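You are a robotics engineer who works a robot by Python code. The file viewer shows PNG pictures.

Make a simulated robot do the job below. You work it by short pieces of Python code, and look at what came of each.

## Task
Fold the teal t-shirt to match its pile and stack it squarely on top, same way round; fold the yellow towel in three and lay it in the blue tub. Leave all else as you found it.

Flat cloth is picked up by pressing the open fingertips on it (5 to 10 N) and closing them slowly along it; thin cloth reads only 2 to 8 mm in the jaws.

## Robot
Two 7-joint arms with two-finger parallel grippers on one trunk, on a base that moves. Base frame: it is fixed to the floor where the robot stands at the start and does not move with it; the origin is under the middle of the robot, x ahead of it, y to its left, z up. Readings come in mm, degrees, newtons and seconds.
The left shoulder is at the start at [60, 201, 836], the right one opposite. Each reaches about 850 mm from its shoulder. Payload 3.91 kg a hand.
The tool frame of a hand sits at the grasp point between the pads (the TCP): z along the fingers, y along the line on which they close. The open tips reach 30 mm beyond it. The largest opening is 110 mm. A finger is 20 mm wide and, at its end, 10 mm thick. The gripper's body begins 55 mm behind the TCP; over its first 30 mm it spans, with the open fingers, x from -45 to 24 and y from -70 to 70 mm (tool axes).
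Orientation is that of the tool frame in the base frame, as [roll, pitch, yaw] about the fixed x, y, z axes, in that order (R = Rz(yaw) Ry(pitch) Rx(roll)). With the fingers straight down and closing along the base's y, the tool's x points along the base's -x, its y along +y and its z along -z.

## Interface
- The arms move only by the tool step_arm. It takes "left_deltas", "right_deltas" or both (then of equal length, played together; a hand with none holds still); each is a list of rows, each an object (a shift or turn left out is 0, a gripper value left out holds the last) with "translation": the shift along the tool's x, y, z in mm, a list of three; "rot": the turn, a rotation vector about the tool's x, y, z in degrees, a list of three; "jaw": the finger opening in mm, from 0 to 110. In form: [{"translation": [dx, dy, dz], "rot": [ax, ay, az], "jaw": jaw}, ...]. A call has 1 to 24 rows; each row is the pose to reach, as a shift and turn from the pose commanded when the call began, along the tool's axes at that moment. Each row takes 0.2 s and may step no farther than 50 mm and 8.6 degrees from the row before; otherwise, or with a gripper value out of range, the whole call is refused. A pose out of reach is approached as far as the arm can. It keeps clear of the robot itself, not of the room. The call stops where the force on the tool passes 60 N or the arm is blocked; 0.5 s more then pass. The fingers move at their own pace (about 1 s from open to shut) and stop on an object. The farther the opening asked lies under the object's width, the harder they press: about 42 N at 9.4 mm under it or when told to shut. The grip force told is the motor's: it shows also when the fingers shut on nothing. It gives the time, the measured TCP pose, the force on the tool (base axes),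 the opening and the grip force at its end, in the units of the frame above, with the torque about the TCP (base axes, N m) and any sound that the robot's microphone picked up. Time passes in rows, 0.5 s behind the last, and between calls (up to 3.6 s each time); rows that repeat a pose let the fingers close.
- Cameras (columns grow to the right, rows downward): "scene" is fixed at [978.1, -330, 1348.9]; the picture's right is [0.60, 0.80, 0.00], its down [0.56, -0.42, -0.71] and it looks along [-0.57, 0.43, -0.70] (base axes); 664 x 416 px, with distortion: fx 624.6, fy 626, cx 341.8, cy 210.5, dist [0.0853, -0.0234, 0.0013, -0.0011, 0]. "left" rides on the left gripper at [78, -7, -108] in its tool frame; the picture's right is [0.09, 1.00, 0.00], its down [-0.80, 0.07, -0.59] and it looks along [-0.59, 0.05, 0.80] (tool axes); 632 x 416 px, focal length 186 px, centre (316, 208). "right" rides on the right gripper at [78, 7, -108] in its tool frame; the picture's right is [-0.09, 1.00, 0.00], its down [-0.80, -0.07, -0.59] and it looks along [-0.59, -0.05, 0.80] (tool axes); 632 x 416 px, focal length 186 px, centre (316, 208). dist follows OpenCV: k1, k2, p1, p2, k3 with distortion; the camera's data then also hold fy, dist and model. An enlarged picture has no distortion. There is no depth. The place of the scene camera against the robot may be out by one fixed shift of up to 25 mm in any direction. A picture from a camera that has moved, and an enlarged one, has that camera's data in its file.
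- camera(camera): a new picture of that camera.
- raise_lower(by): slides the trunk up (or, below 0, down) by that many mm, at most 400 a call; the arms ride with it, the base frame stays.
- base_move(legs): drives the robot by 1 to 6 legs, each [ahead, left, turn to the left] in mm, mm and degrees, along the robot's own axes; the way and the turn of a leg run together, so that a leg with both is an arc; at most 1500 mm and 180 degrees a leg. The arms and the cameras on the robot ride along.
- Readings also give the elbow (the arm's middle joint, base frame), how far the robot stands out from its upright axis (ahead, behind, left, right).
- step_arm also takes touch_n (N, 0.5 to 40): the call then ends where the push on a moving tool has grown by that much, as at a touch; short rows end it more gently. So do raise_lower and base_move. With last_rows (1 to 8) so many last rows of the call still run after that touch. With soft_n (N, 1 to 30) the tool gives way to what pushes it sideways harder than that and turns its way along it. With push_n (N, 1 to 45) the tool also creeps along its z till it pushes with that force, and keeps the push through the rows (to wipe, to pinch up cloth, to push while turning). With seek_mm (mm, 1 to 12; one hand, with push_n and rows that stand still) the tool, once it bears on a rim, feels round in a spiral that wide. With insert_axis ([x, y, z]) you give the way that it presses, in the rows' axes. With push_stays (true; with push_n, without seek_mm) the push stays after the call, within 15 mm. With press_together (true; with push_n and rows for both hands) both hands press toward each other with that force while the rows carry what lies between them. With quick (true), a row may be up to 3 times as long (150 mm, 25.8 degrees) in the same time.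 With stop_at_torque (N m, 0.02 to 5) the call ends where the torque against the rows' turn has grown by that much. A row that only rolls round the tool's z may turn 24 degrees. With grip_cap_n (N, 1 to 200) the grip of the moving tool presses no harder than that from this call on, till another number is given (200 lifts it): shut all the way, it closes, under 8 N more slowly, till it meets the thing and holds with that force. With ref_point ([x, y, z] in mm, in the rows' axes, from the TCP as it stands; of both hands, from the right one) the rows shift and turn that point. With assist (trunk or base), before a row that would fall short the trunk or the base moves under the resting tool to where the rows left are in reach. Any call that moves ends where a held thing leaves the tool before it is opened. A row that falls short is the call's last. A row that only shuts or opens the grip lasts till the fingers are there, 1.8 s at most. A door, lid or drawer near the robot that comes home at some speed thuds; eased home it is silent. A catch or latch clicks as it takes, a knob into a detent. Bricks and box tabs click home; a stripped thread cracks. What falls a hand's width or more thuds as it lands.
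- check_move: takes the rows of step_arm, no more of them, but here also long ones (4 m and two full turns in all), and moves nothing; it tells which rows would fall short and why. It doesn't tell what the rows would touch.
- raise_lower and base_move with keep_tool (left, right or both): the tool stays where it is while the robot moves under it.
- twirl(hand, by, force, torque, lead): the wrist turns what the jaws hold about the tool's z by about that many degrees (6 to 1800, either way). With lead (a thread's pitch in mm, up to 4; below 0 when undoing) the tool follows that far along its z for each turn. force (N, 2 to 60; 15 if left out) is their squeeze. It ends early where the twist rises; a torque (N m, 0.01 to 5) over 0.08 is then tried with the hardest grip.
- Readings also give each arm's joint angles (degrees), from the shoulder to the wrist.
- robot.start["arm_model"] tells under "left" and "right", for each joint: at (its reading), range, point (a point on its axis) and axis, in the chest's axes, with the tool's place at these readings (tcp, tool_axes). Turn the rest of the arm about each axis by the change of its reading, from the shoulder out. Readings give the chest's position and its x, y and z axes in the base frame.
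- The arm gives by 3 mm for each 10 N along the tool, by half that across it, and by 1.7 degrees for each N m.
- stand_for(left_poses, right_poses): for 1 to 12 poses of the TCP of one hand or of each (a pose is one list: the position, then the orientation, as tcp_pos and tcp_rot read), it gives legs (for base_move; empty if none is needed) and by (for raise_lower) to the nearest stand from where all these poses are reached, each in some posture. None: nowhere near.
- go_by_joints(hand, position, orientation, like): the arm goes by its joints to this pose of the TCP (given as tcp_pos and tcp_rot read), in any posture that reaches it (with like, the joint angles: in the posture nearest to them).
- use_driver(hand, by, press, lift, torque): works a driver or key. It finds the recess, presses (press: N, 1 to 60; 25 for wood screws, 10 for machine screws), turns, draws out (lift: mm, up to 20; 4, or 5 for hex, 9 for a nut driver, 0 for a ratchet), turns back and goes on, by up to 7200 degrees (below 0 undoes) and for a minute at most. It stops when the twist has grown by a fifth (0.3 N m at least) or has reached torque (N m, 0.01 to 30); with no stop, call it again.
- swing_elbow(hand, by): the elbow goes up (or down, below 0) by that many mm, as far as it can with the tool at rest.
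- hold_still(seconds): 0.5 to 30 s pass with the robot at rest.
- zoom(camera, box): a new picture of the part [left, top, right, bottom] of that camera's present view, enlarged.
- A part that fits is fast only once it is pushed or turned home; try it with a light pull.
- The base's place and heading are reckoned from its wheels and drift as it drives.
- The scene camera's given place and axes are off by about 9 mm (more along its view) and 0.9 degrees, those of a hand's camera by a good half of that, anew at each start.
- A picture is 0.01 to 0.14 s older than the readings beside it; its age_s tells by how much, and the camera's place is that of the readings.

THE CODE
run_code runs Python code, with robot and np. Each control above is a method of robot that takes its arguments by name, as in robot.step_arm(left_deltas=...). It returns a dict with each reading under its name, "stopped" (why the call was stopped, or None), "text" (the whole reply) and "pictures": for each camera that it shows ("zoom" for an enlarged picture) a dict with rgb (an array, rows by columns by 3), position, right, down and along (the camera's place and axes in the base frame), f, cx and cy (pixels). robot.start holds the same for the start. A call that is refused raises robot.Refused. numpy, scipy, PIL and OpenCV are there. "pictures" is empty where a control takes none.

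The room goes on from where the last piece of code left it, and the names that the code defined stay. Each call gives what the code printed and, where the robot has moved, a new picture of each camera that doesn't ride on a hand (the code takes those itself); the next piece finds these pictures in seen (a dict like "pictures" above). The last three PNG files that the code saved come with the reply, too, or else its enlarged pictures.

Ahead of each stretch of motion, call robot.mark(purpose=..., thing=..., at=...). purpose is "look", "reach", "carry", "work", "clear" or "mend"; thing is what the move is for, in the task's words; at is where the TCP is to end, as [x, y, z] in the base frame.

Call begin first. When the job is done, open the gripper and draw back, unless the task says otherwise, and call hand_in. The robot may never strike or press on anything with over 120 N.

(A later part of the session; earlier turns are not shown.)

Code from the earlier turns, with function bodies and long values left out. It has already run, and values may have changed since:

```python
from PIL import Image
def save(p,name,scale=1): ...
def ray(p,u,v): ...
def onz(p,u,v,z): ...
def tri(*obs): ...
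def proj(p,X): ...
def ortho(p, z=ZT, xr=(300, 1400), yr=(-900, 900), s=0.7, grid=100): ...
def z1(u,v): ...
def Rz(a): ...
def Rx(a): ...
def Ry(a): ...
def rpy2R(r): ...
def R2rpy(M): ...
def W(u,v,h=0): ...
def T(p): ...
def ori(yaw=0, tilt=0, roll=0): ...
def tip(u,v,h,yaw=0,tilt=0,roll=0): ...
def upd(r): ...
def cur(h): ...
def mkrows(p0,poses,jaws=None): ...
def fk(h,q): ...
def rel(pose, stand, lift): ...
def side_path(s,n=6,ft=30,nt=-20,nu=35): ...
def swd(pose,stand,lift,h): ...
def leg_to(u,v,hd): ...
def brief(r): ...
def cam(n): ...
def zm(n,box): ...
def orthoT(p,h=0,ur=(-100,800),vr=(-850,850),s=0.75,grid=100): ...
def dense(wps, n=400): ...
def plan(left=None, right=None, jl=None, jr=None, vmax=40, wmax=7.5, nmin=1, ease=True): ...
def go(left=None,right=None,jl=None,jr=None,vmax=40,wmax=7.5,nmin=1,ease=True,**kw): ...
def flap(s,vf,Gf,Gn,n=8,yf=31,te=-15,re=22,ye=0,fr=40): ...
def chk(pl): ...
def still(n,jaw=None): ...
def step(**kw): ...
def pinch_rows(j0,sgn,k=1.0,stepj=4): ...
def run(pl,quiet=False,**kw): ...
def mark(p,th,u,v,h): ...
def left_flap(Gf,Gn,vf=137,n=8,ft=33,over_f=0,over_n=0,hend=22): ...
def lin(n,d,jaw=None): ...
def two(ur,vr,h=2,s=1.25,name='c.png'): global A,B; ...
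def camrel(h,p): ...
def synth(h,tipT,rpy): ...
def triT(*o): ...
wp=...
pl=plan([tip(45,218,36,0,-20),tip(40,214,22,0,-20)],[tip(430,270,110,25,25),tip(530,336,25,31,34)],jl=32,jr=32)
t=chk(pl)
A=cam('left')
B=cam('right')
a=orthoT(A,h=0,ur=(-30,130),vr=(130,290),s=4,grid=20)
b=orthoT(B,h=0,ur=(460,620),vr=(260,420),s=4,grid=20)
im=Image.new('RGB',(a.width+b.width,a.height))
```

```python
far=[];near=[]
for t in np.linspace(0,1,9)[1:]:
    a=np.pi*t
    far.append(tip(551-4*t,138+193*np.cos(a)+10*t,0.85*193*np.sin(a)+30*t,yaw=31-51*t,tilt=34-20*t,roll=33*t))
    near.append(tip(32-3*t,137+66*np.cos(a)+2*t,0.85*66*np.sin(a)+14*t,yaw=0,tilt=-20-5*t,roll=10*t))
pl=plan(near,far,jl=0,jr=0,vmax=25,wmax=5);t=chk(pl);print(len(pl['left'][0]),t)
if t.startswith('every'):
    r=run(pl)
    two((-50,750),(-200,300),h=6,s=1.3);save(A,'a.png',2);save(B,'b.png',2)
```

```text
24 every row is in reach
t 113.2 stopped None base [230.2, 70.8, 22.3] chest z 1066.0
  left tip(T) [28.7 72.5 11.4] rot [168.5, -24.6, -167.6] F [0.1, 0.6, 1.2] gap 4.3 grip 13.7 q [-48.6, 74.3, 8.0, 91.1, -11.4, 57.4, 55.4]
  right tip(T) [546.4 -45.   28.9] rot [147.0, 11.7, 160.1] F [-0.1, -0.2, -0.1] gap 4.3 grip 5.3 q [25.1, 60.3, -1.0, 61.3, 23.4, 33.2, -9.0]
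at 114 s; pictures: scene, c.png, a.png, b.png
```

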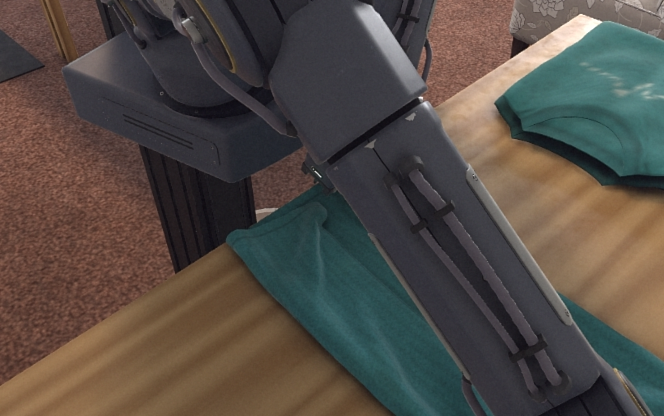

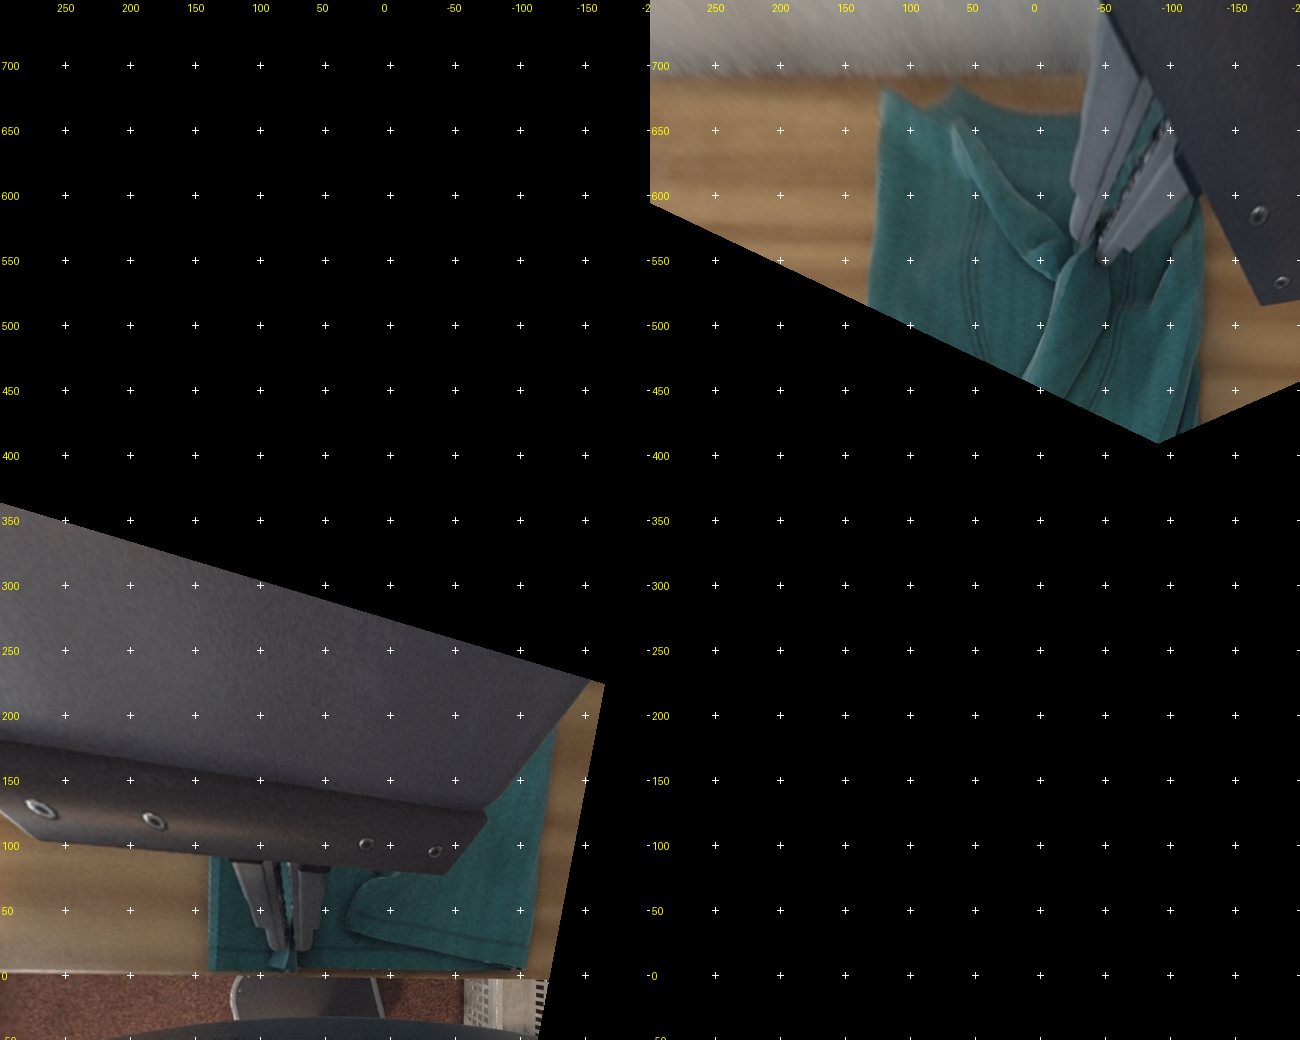

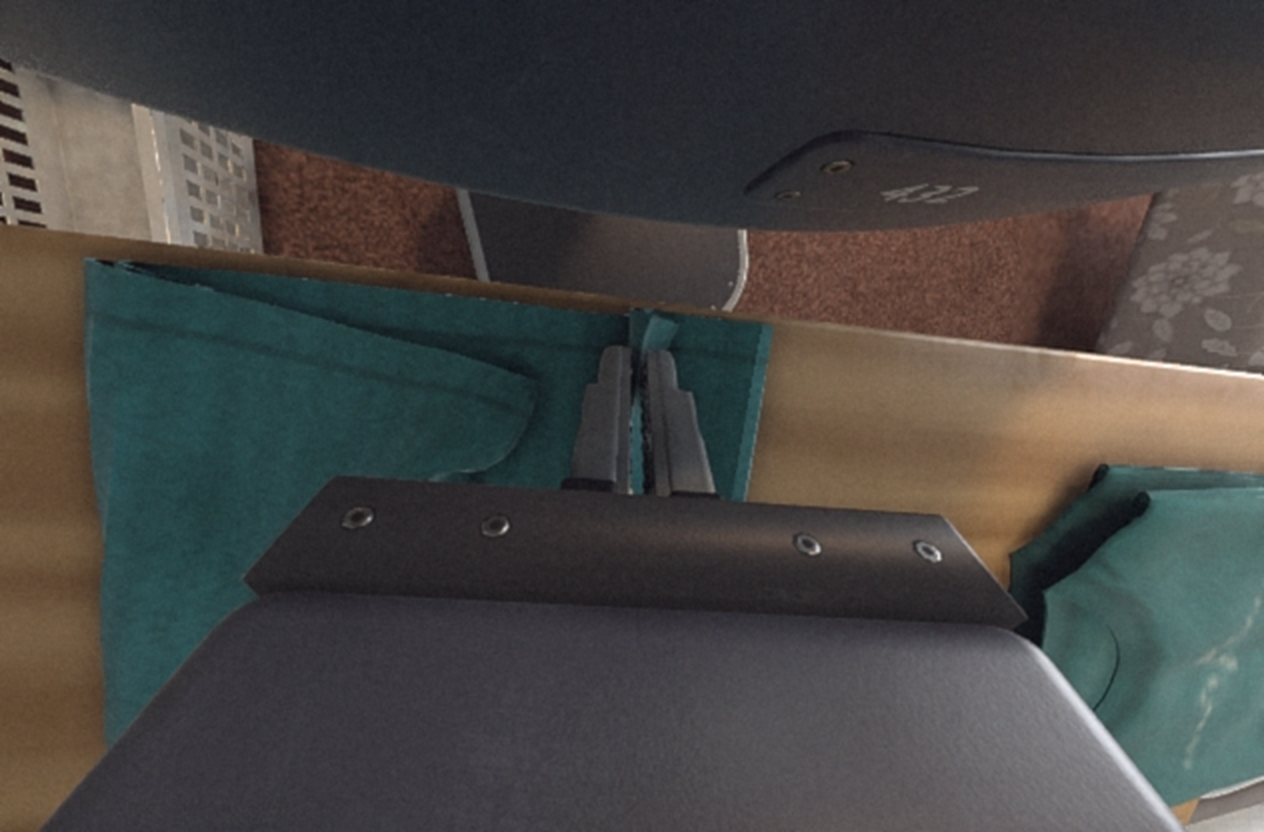

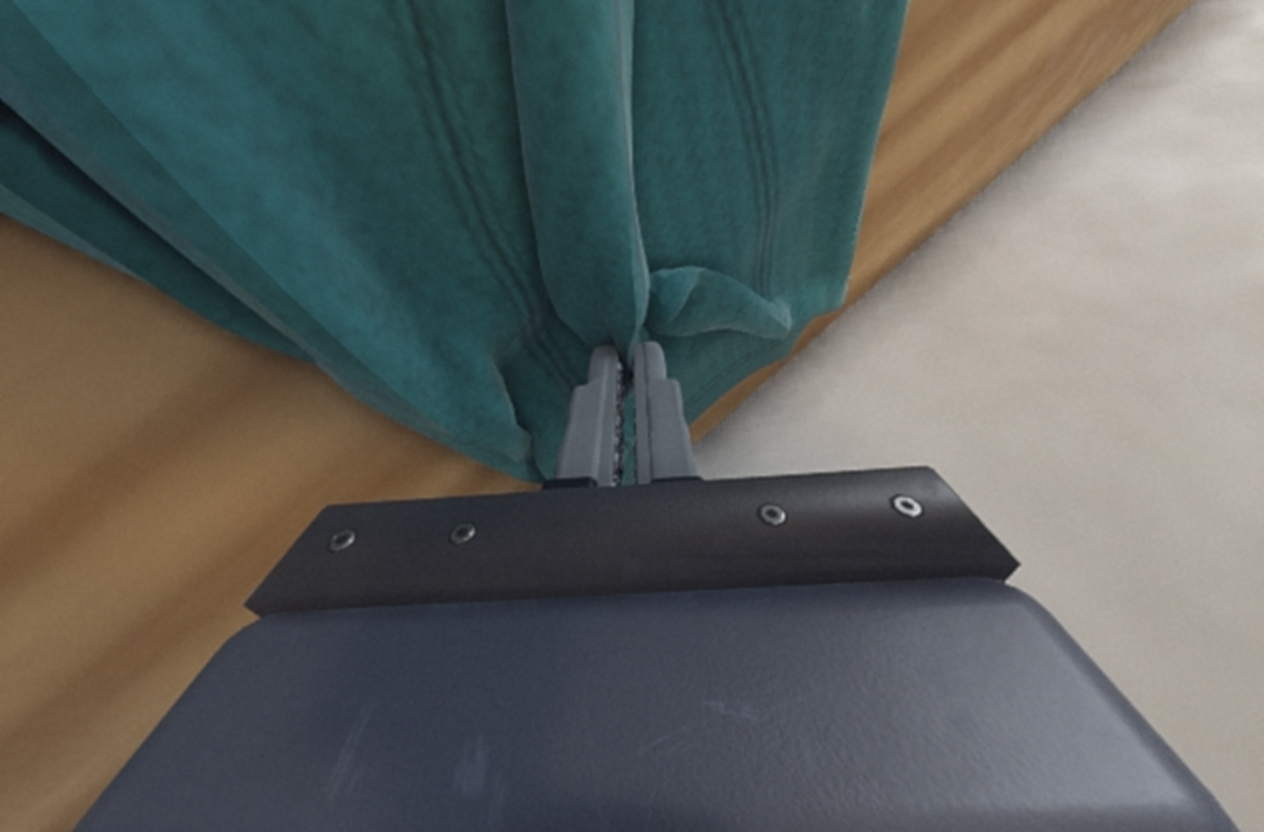

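```python
wp=[tip(545,15,110,-12,16,22),tip(542,90,170,0,20,10),tip(540,150,186,5,22,0),tip(540,85,168,-5,18,12),tip(540,20,105,-15,15,25),tip(541,-18,30,-22,14,35)]
pl=plan(None,wp,jr=0,vmax=28,wmax=5);t=chk(pl);print(len(pl['right'][0]),t)
if t.startswith('every'):
    r=run(pl)
    B=cam('right');save(B,'b.png',2);orthoT(B,h=6,ur=(350,750),vr=(-200,250),s=2.2,grid=50).save('c.png')
```

```text
21 every row is in reach
t 120.6 stopped None base [230.2, 70.8, 22.3] chest z 1065.4
  left tip(T) [28.4 71.9 11.2] rot [168.5, -24.6, -167.6] F [0.1, 0.8, 1.3] gap 4.3 grip 12.6 q [-48.7, 74.3, 8.0, 91.0, -11.3, 57.4, 55.4]
  right tip(T) [540.9 -18.6  30.5] rot [144.0, 11.7, 157.8] F [-0.2, -0.5, 0.5] gap 2.7 grip 41.8 q [24.8, 59.2, 1.6, 66.4, 26.7, 27.7, -10.5]
at 121 s; pictures: scene, b.png, c.png
```

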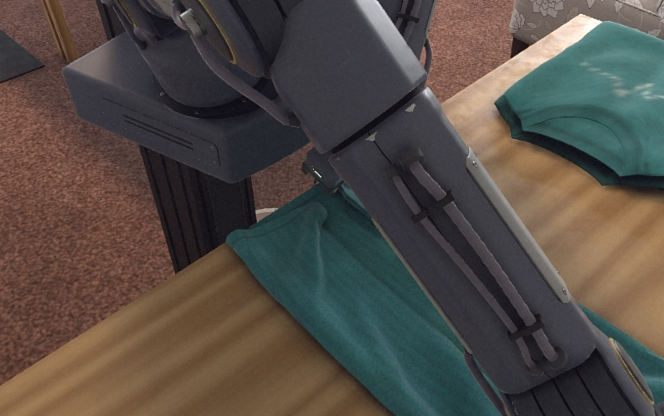

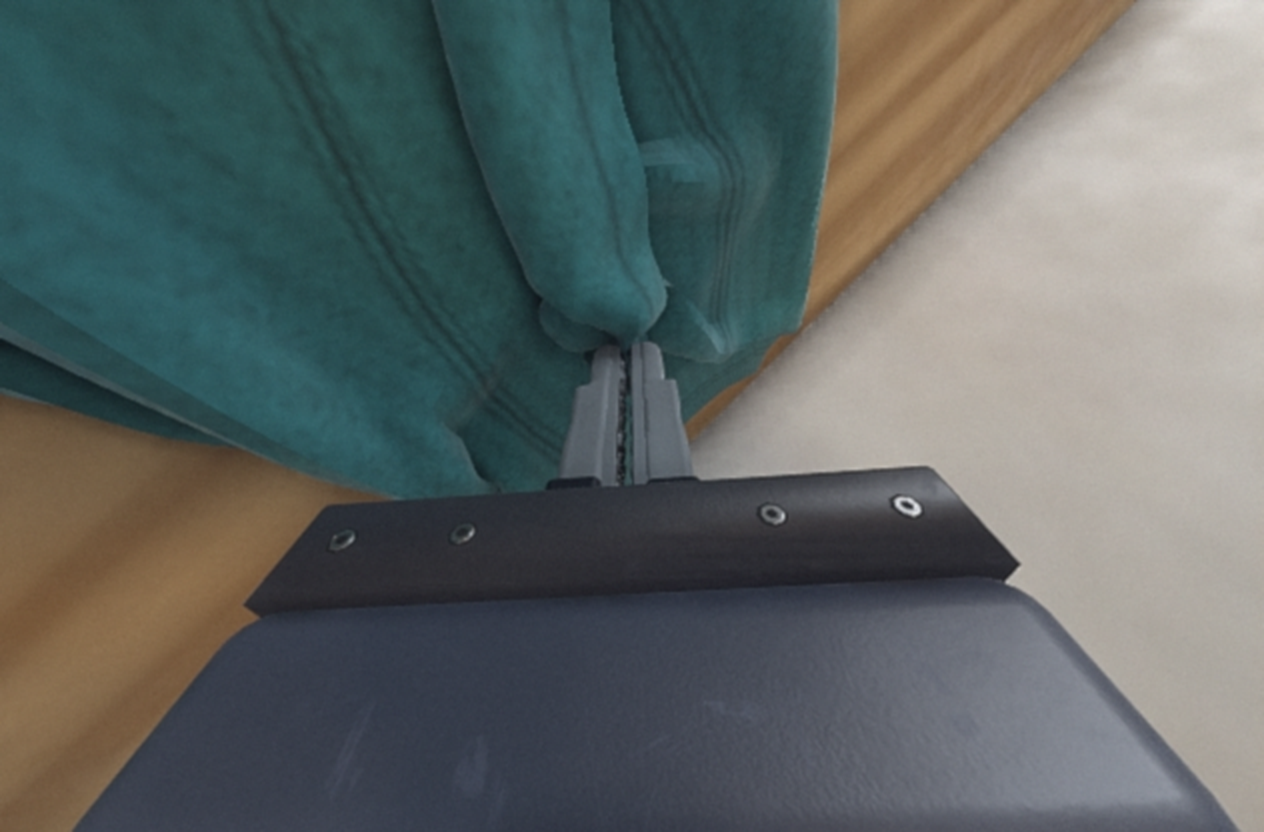

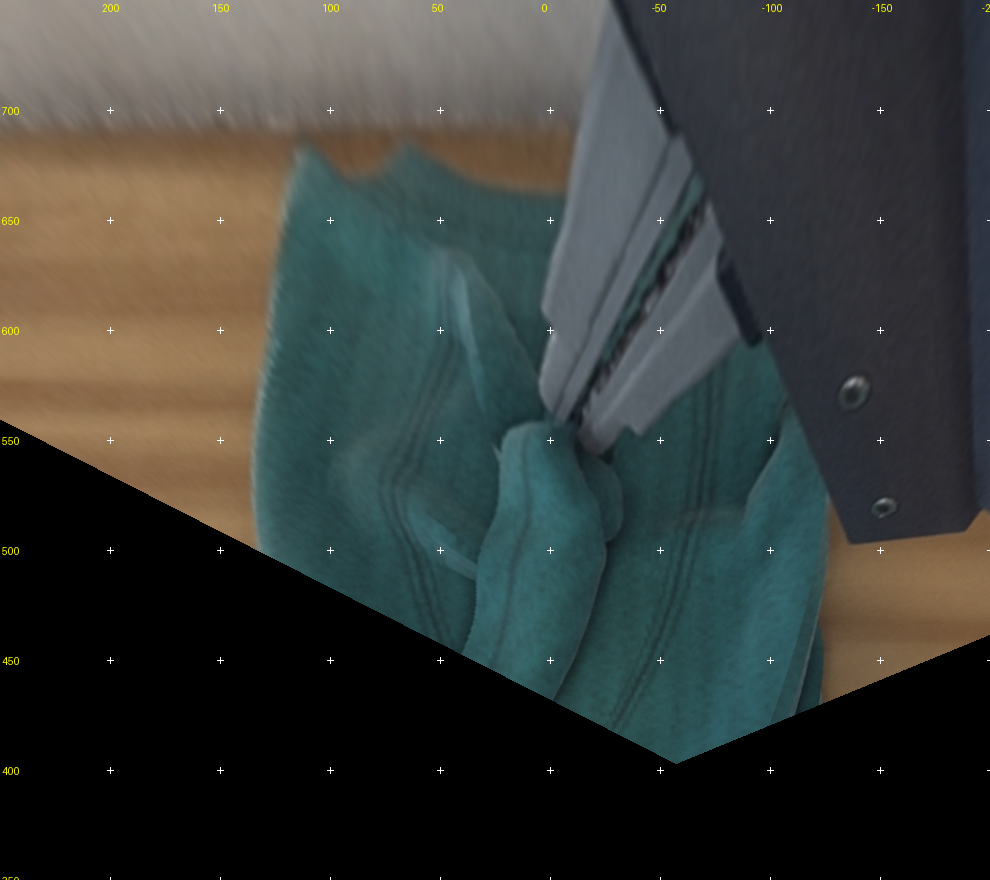

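```python
mark('mend','teal t-shirt, left side fold',548,240,150)
wp=[tip(545,40,95,-10,16,22),tip(548,130,148,5,22,5),tip(550,235,140,18,26,-10)]
pl=plan(None,wp,jr=0,vmax=28,wmax=6);t=chk(pl);print(len(pl['right'][0]),t)
if t.startswith('every'):
    r=run(pl)
    B=cam('right');save(B,'b.png',2);orthoT(B,h=2,ur=(350,750),vr=(-100,350),s=2.2,grid=50).save('c.png')
    save(zm('right',[216,60,416,220]),'a.png',1.7)
```

```text
13 every row is in reach
t 124.2 stopped None base [230.2, 70.8, 22.3] chest z 1065.8
  left tip(T) [28.6 72.1 11.2] rot [168.5, -24.5, -167.6] F [0.9, 1.3, 1.4] gap 4.3 grip 13.4 q [-48.8, 74.4, 8.0, 90.9, -11.4, 57.5, 55.5]
  right tip(T) [551.1 234.7 140.7] rot [-169.0, 25.6, -149.7] F [-1.3, -0.7, -0.5] gap 2.7 grip 42.1 q [-20.5, 71.1, -18.9, 42.1, -19.6, 49.4, 17.2]
at 125 s; pictures: scene, b.png, c.png, a.png
```

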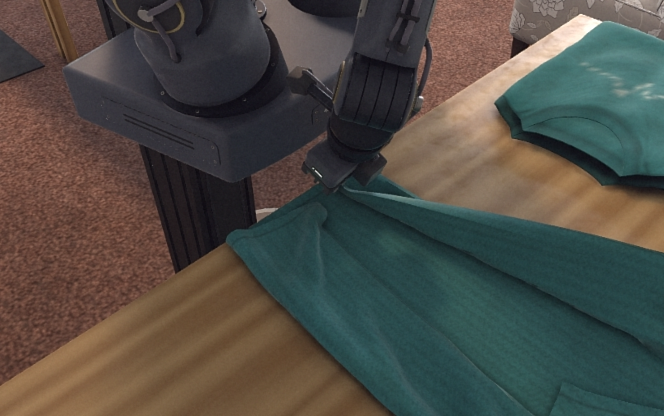

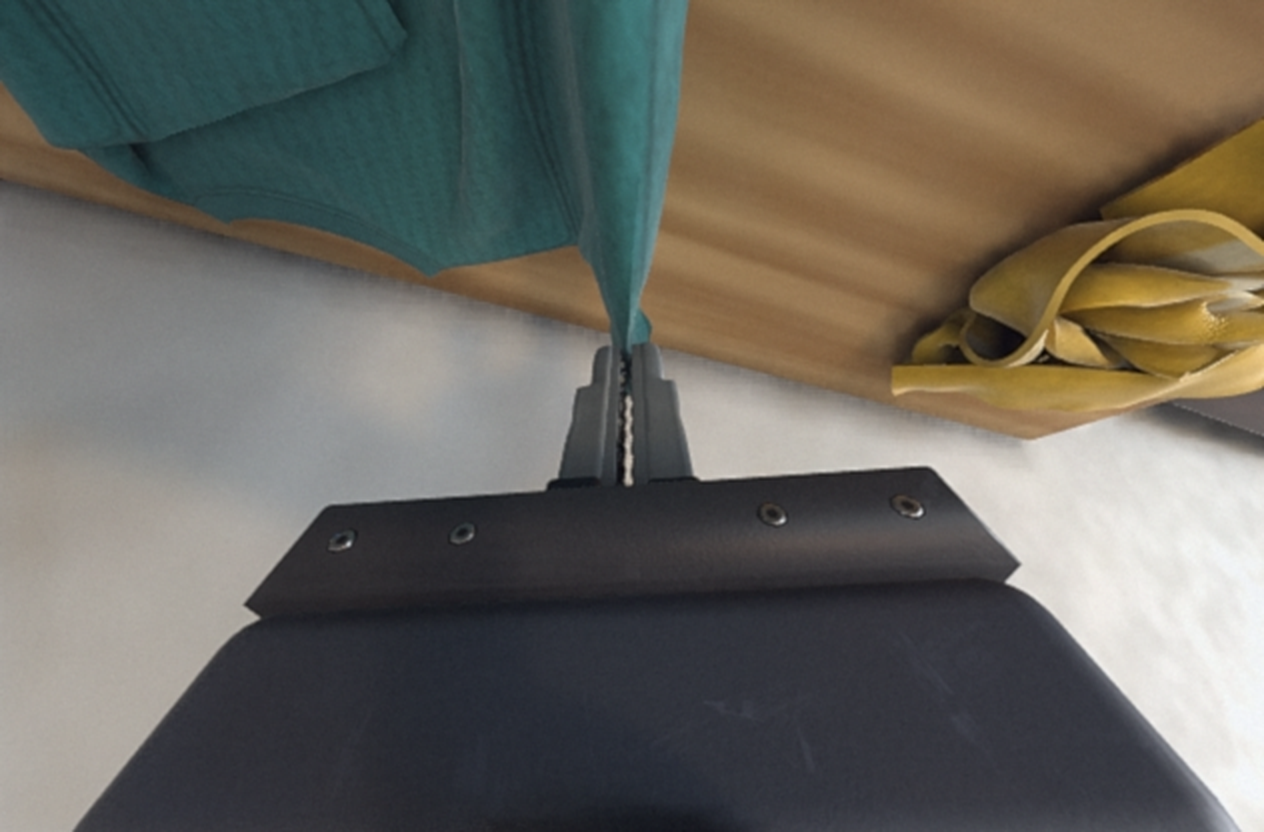

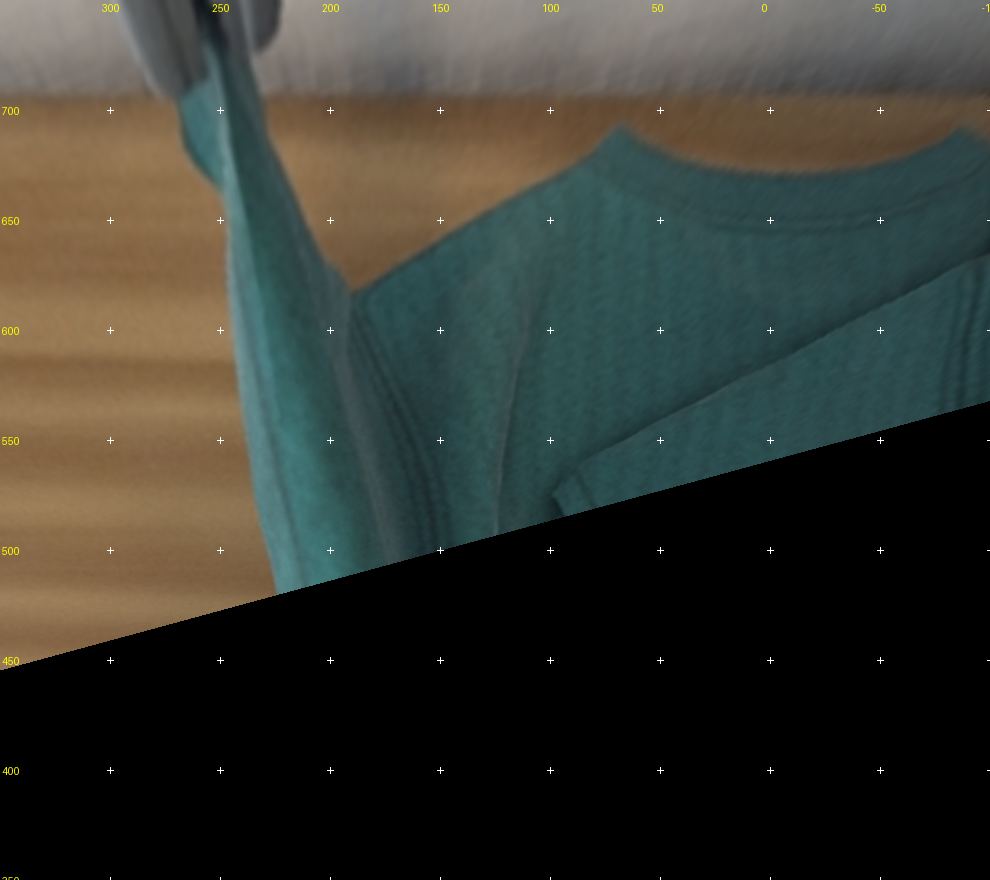

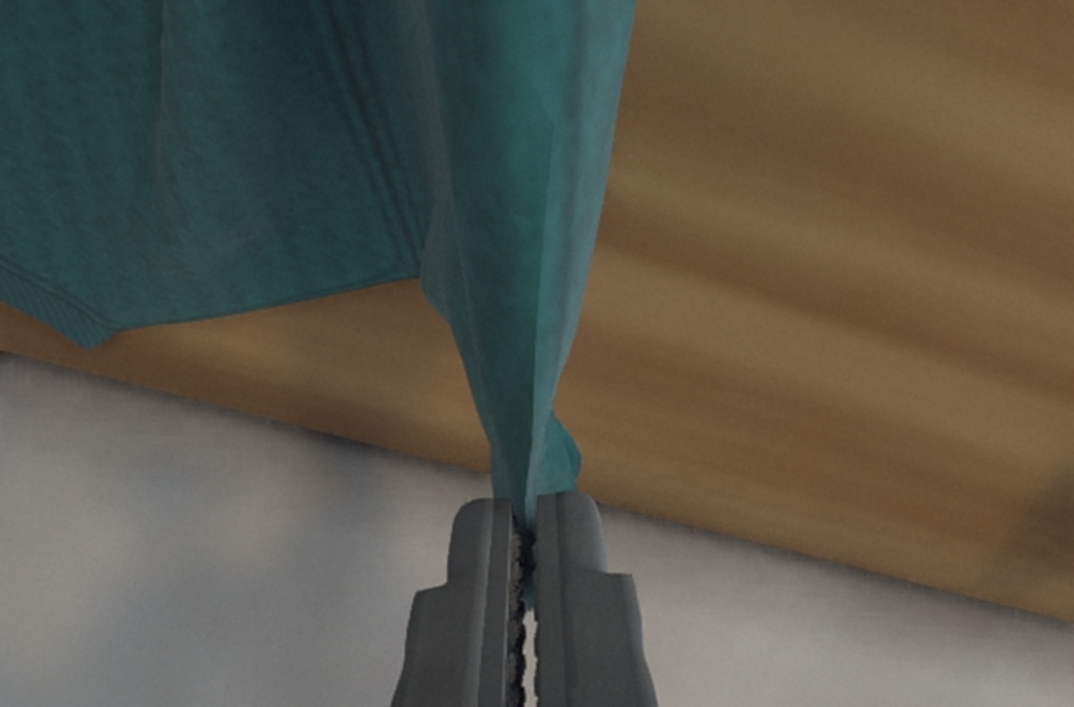

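```python
mark('work','teal t-shirt, left side fold',552,-20,55)
wp=[tip(548,170,140,35,20,-12),tip(548,100,120,55,18,-14),tip(549,35,80,72,20,-14),tip(550,-22,30,85,25,-14)]
pl=plan(None,wp,jr=0,vmax=24,wmax=6);t=chk(pl);print(len(pl['right'][0]),t)
if t.startswith('every'):
    r=run(pl)
    B=cam('right');save(B,'b.png',2);orthoT(B,h=4,ur=(150,750),vr=(-150,300),s=1.6,grid=50).save('c.png')
```

```text
14 every row is in reach
t 128.0 stopped None base [230.2, 70.8, 22.3] chest z 1065.8
  left tip(T) [28.4 71.9 11.2] rot [168.5, -24.6, -167.6] F [0.6, 0.8, 1.1] gap 4.3 grip 13.1 q [-48.7, 74.3, 8.0, 91.1, -11.4, 57.4, 55.4]
  right tip(T) [549.8 -22.3  28.9] rot [-164.6, 24.3, -81.1] F [-1.1, 0.0, 0.1] gap 2.7 grip 42.1 q [31.2, 66.9, 22.7, 49.2, -16.3, 47.4, -93.3]
at 128 s; pictures: scene, b.png, c.png
```

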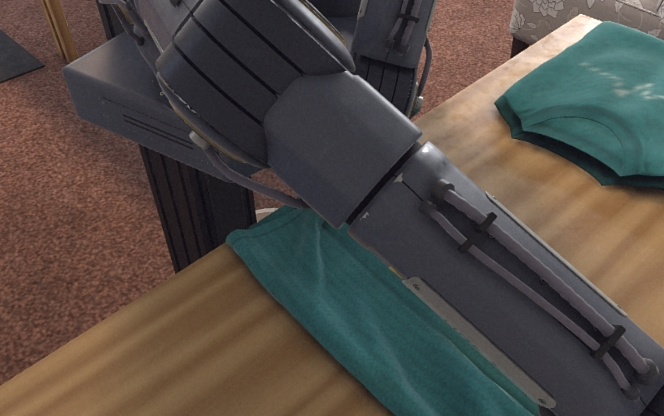

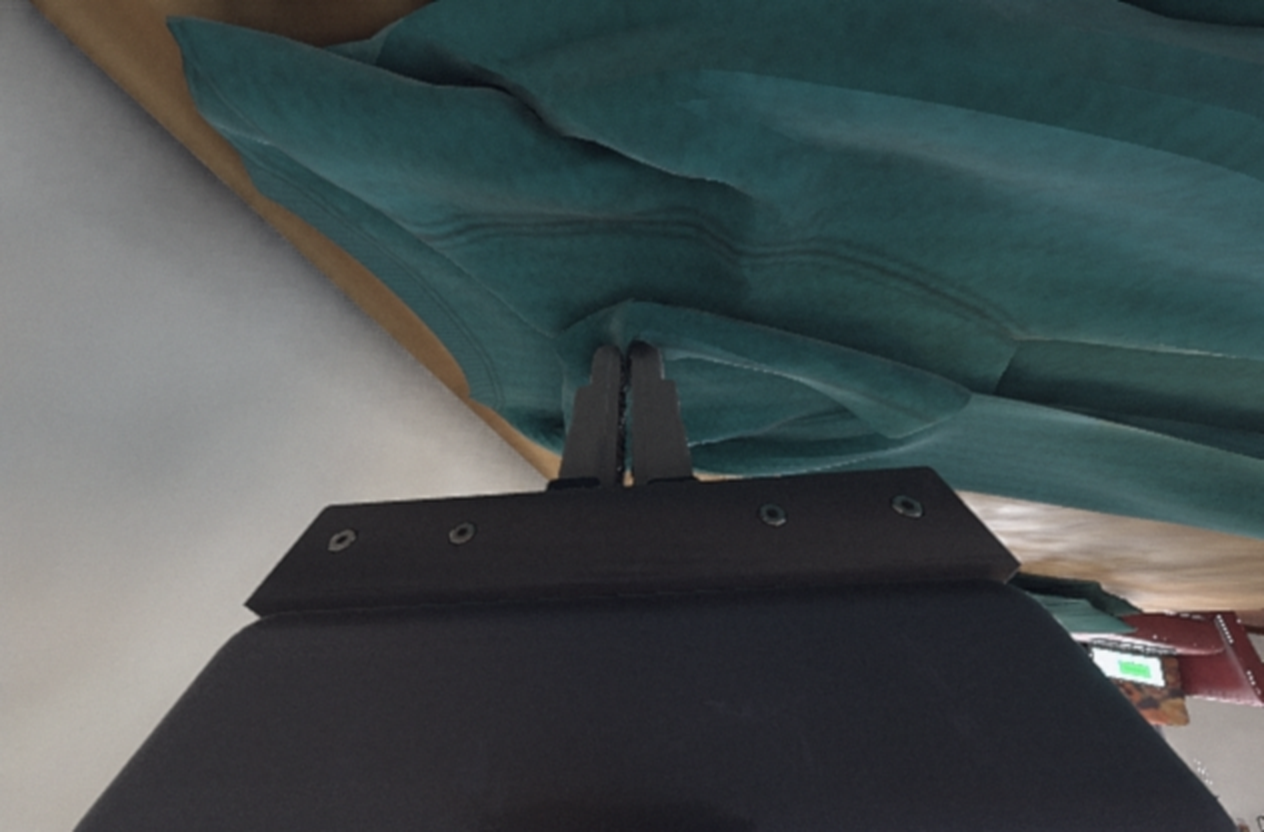

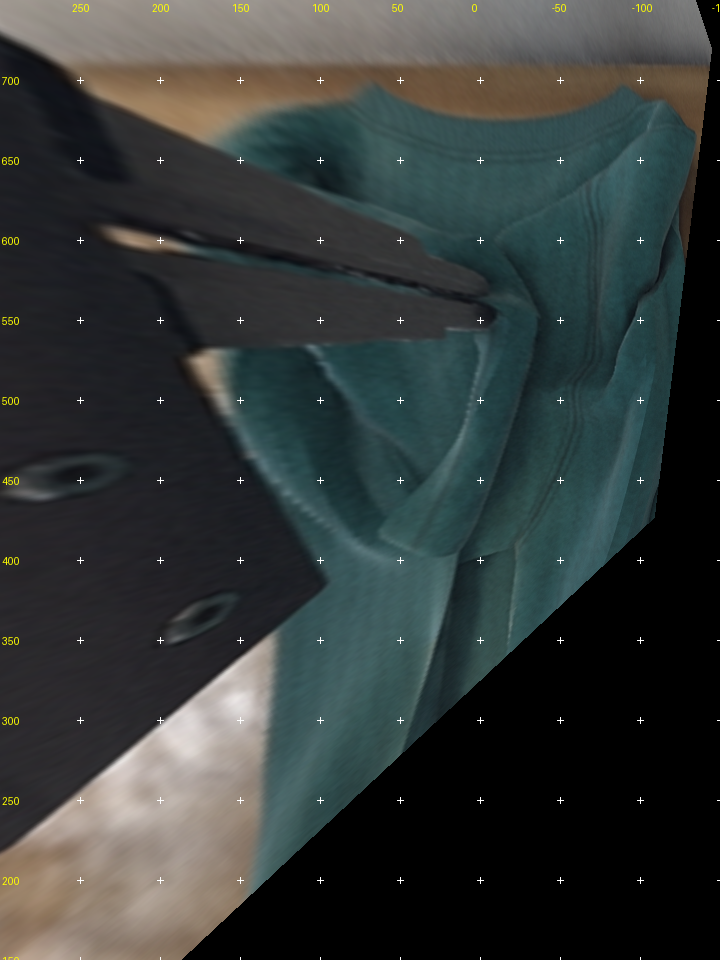

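```python
mark('clear','teal t-shirt',200,230,230)
r=go([tip(29,72,12,0,-25,0)],None,jl=16,nmin=3,quiet=True)
pl=plan([tip(31,68,9,0,-25,0),tip(33,40,9,0,-27,0)],None,jl=20,vmax=12);print(chk(pl));r=run(pl,quiet=True)
pl=plan([tip(45,50,45,0,-25,0),tip(120,170,150,-5,-5,0),tip(260,230,220,-15,15,0)],None,jl=32);print(chk(pl));r=run(pl)
A=cam('left');save(A,'a.png',2);orthoT(A,h=5,ur=(50,750),vr=(-200,300),s=1.5,grid=50).save('c.png')
```

```text
every row is in reach
every row is in reach
t 133.7 stopped None base [230.2, 70.8, 22.3] chest z 1065.7
  left tip(T) [259.8 229.8 219.6] rot [-179.9, 14.7, 172.9] F [-0.1, 0.0, 0.0] gap 32.4 grip 0.1 q [-28.2, 35.3, 6.8, 96.4, -29.4, 48.3, 21.9]
  right tip(T) [549.6 -22.   29.3] rot [-164.7, 24.3, -80.8] F [-0.6, -0.1, 0.0] gap 2.7 grip 42.1 q [31.3, 66.9, 22.8, 48.9, -16.3, 47.8, -93.7]
at 134 s; pictures: scene, a.png, c.png
```

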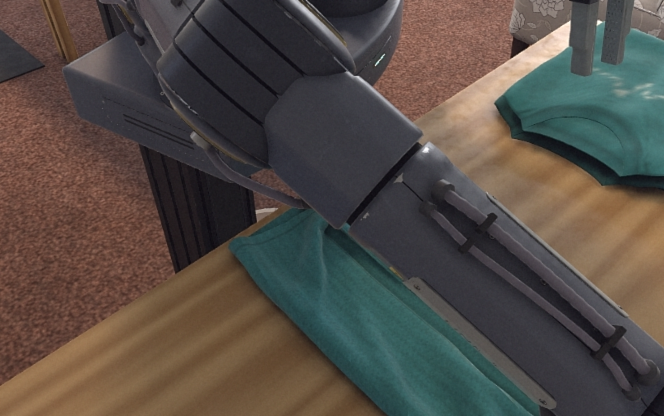

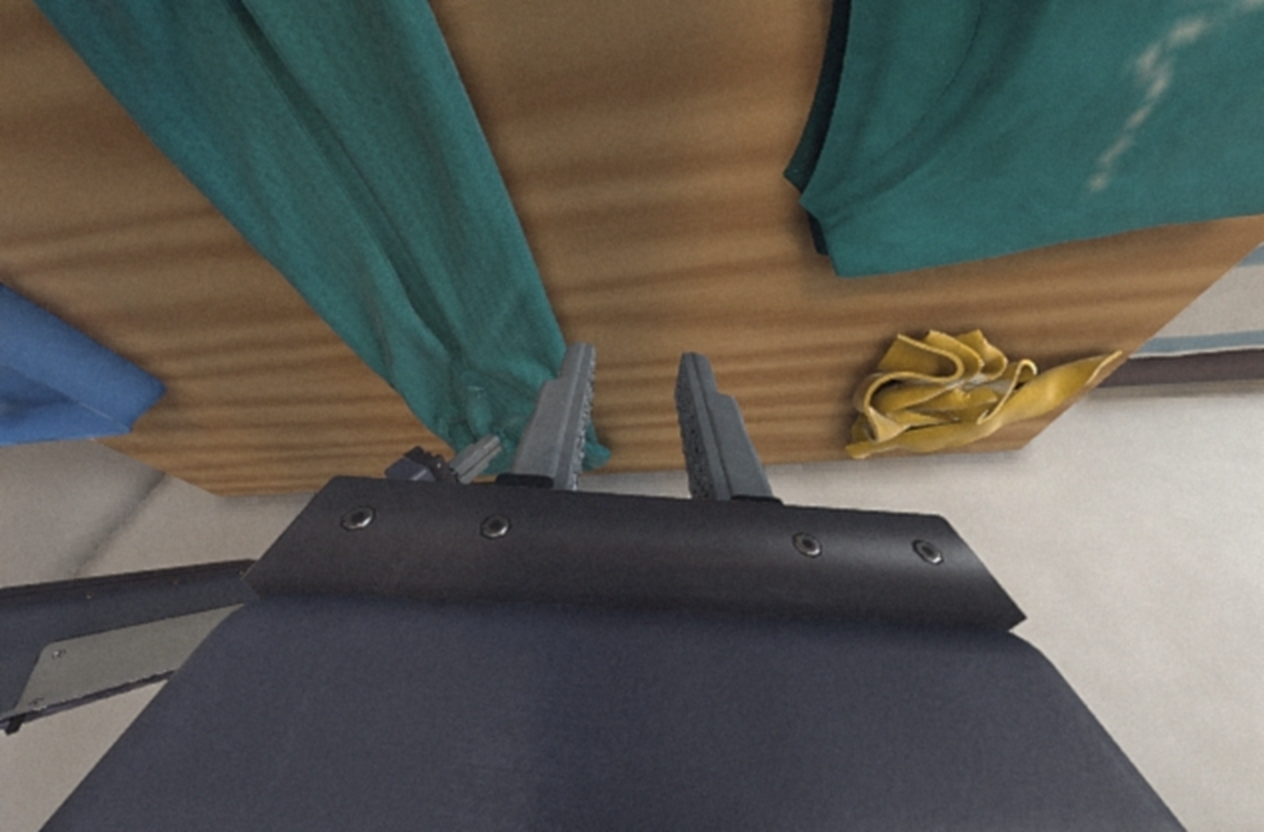

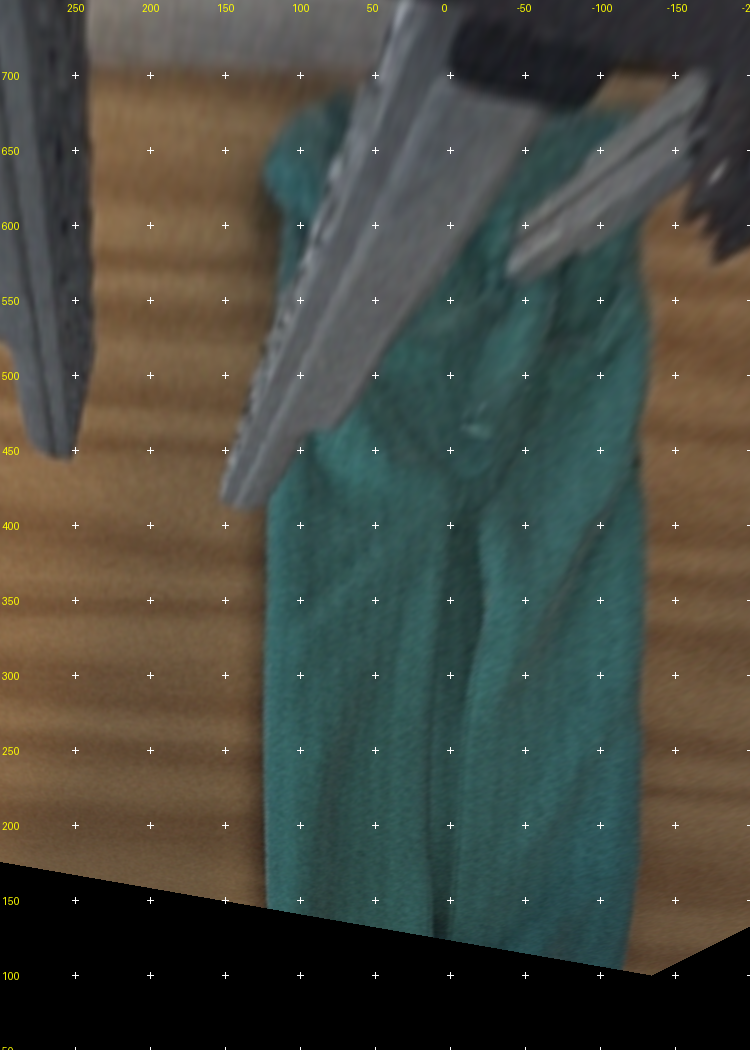

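```python
save(zm('left',[190,140,330,250]),'a.png',2)
save(zm('right',[250,140,520,260]),'b.png',2)
```

```text
at 135 s; pictures: a.png, b.png
```

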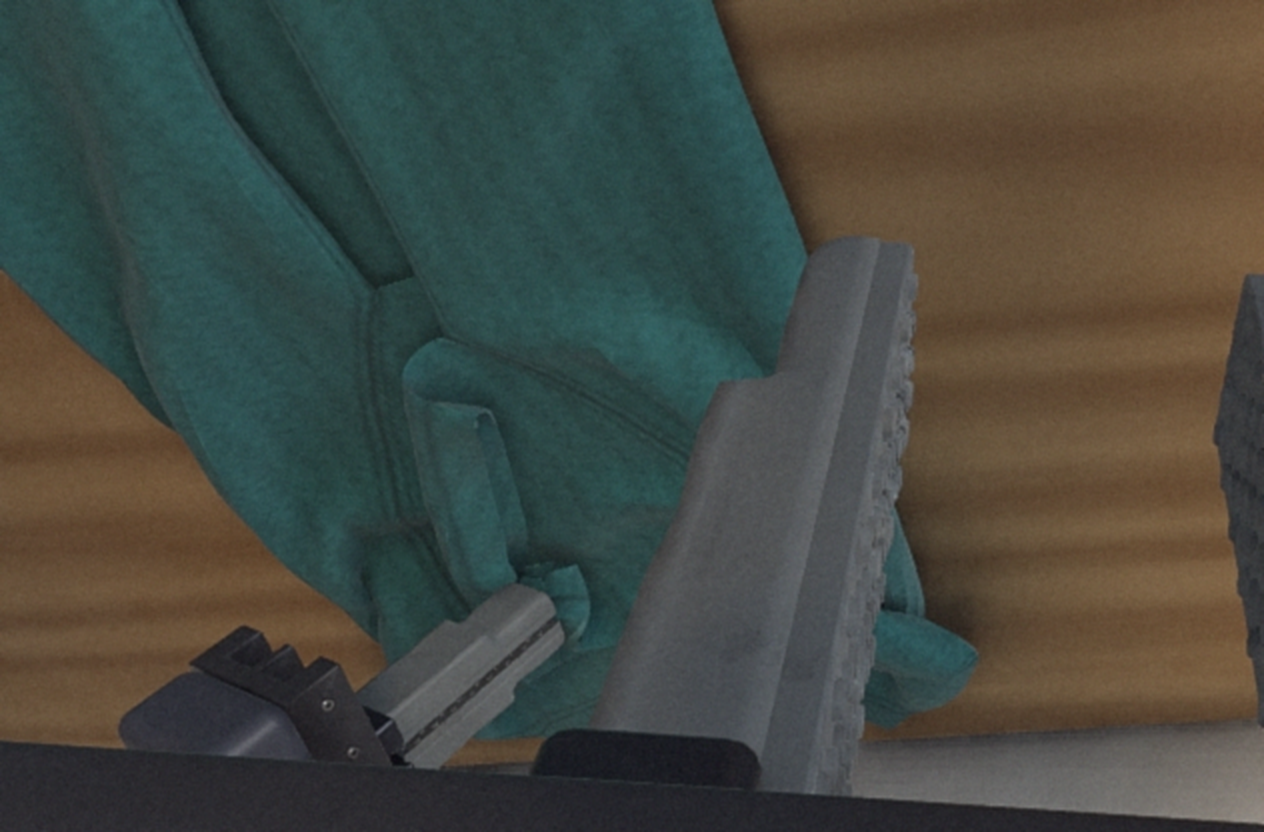

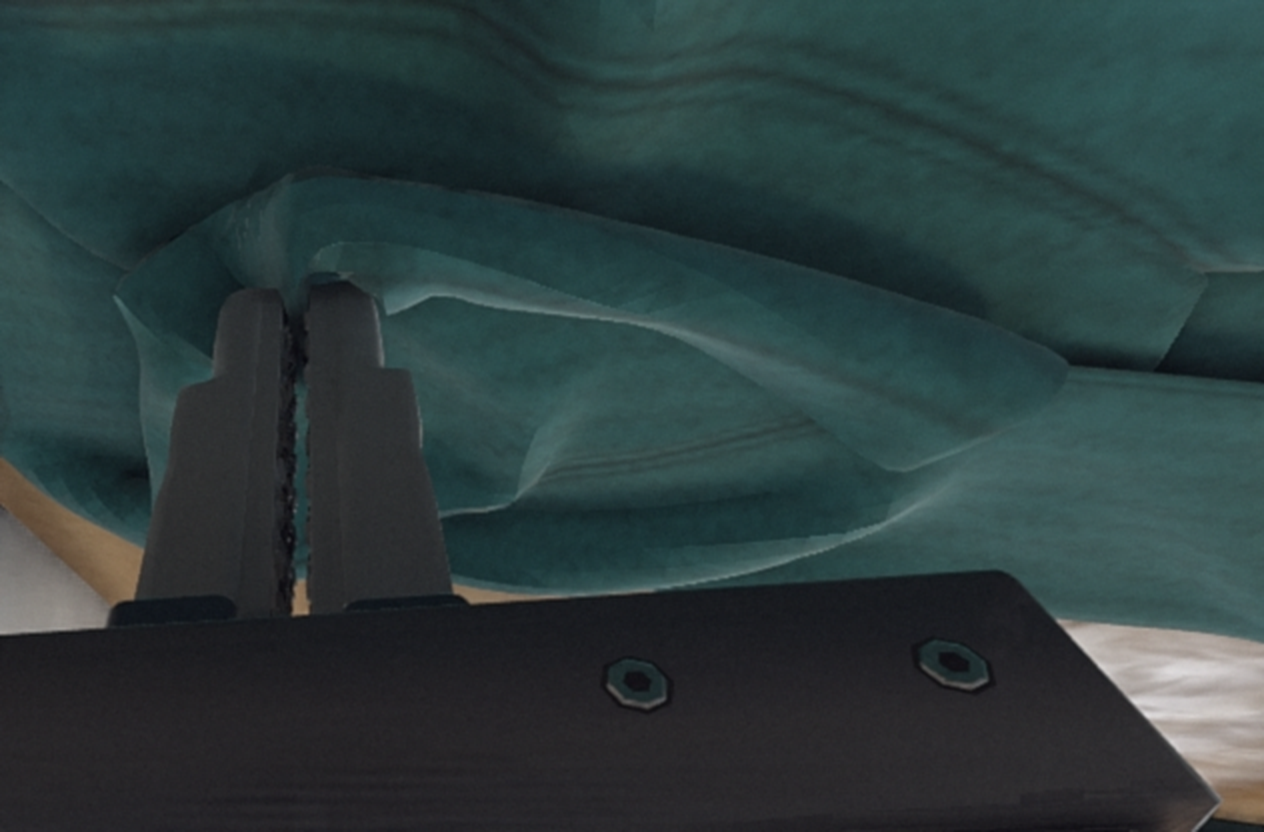

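```python
r=go(None,[tip(548,-24,24,85,20,-10)],jr=20,nmin=3,quiet=True)
wp=[tip(540,-45,16,85,15,-8),tip(500,-45,14,85,10,-5),tip(455,-28,13,80,5,0),tip(410,-18,13,75,5,0)]
pl=plan(None,wp,jr=20,vmax=14);t=chk(pl);print(len(pl['right'][0]),t)
r=run(pl,quiet=True)
mark('mend','teal t-shirt, width of the fold',430,-60,200)
pl=plan(None,[tip(395,-25,60,65,5,0),tip(400,-50,200,0,15,0)],jr=20);r=run(pl)
two((50,750),(-200,250),h=8,s=1.5);save(B,'b.png',2)
```

```text
12 every row is in reach
t 141.9 stopped None base [230.2, 70.8, 22.3] chest z 1065.7
  left tip(T) [259.3 229.7 219.8] rot [-179.9, 14.6, 172.9] F [0.0, 0.0, -0.2] gap 32.4 grip 0.0 q [-28.2, 35.4, 6.9, 96.4, -29.3, 48.3, 21.9]
  right tip(T) [401.  -50.1 199.9] rot [179.6, 14.9, -172.5] F [-0.2, -0.3, 0.0] gap 19.7 grip 0.1 q [-5.1, 27.1, -19.2, 91.9, -15.8, 43.9, 10.9]
at 142 s; pictures: scene, c.png, b.png
```

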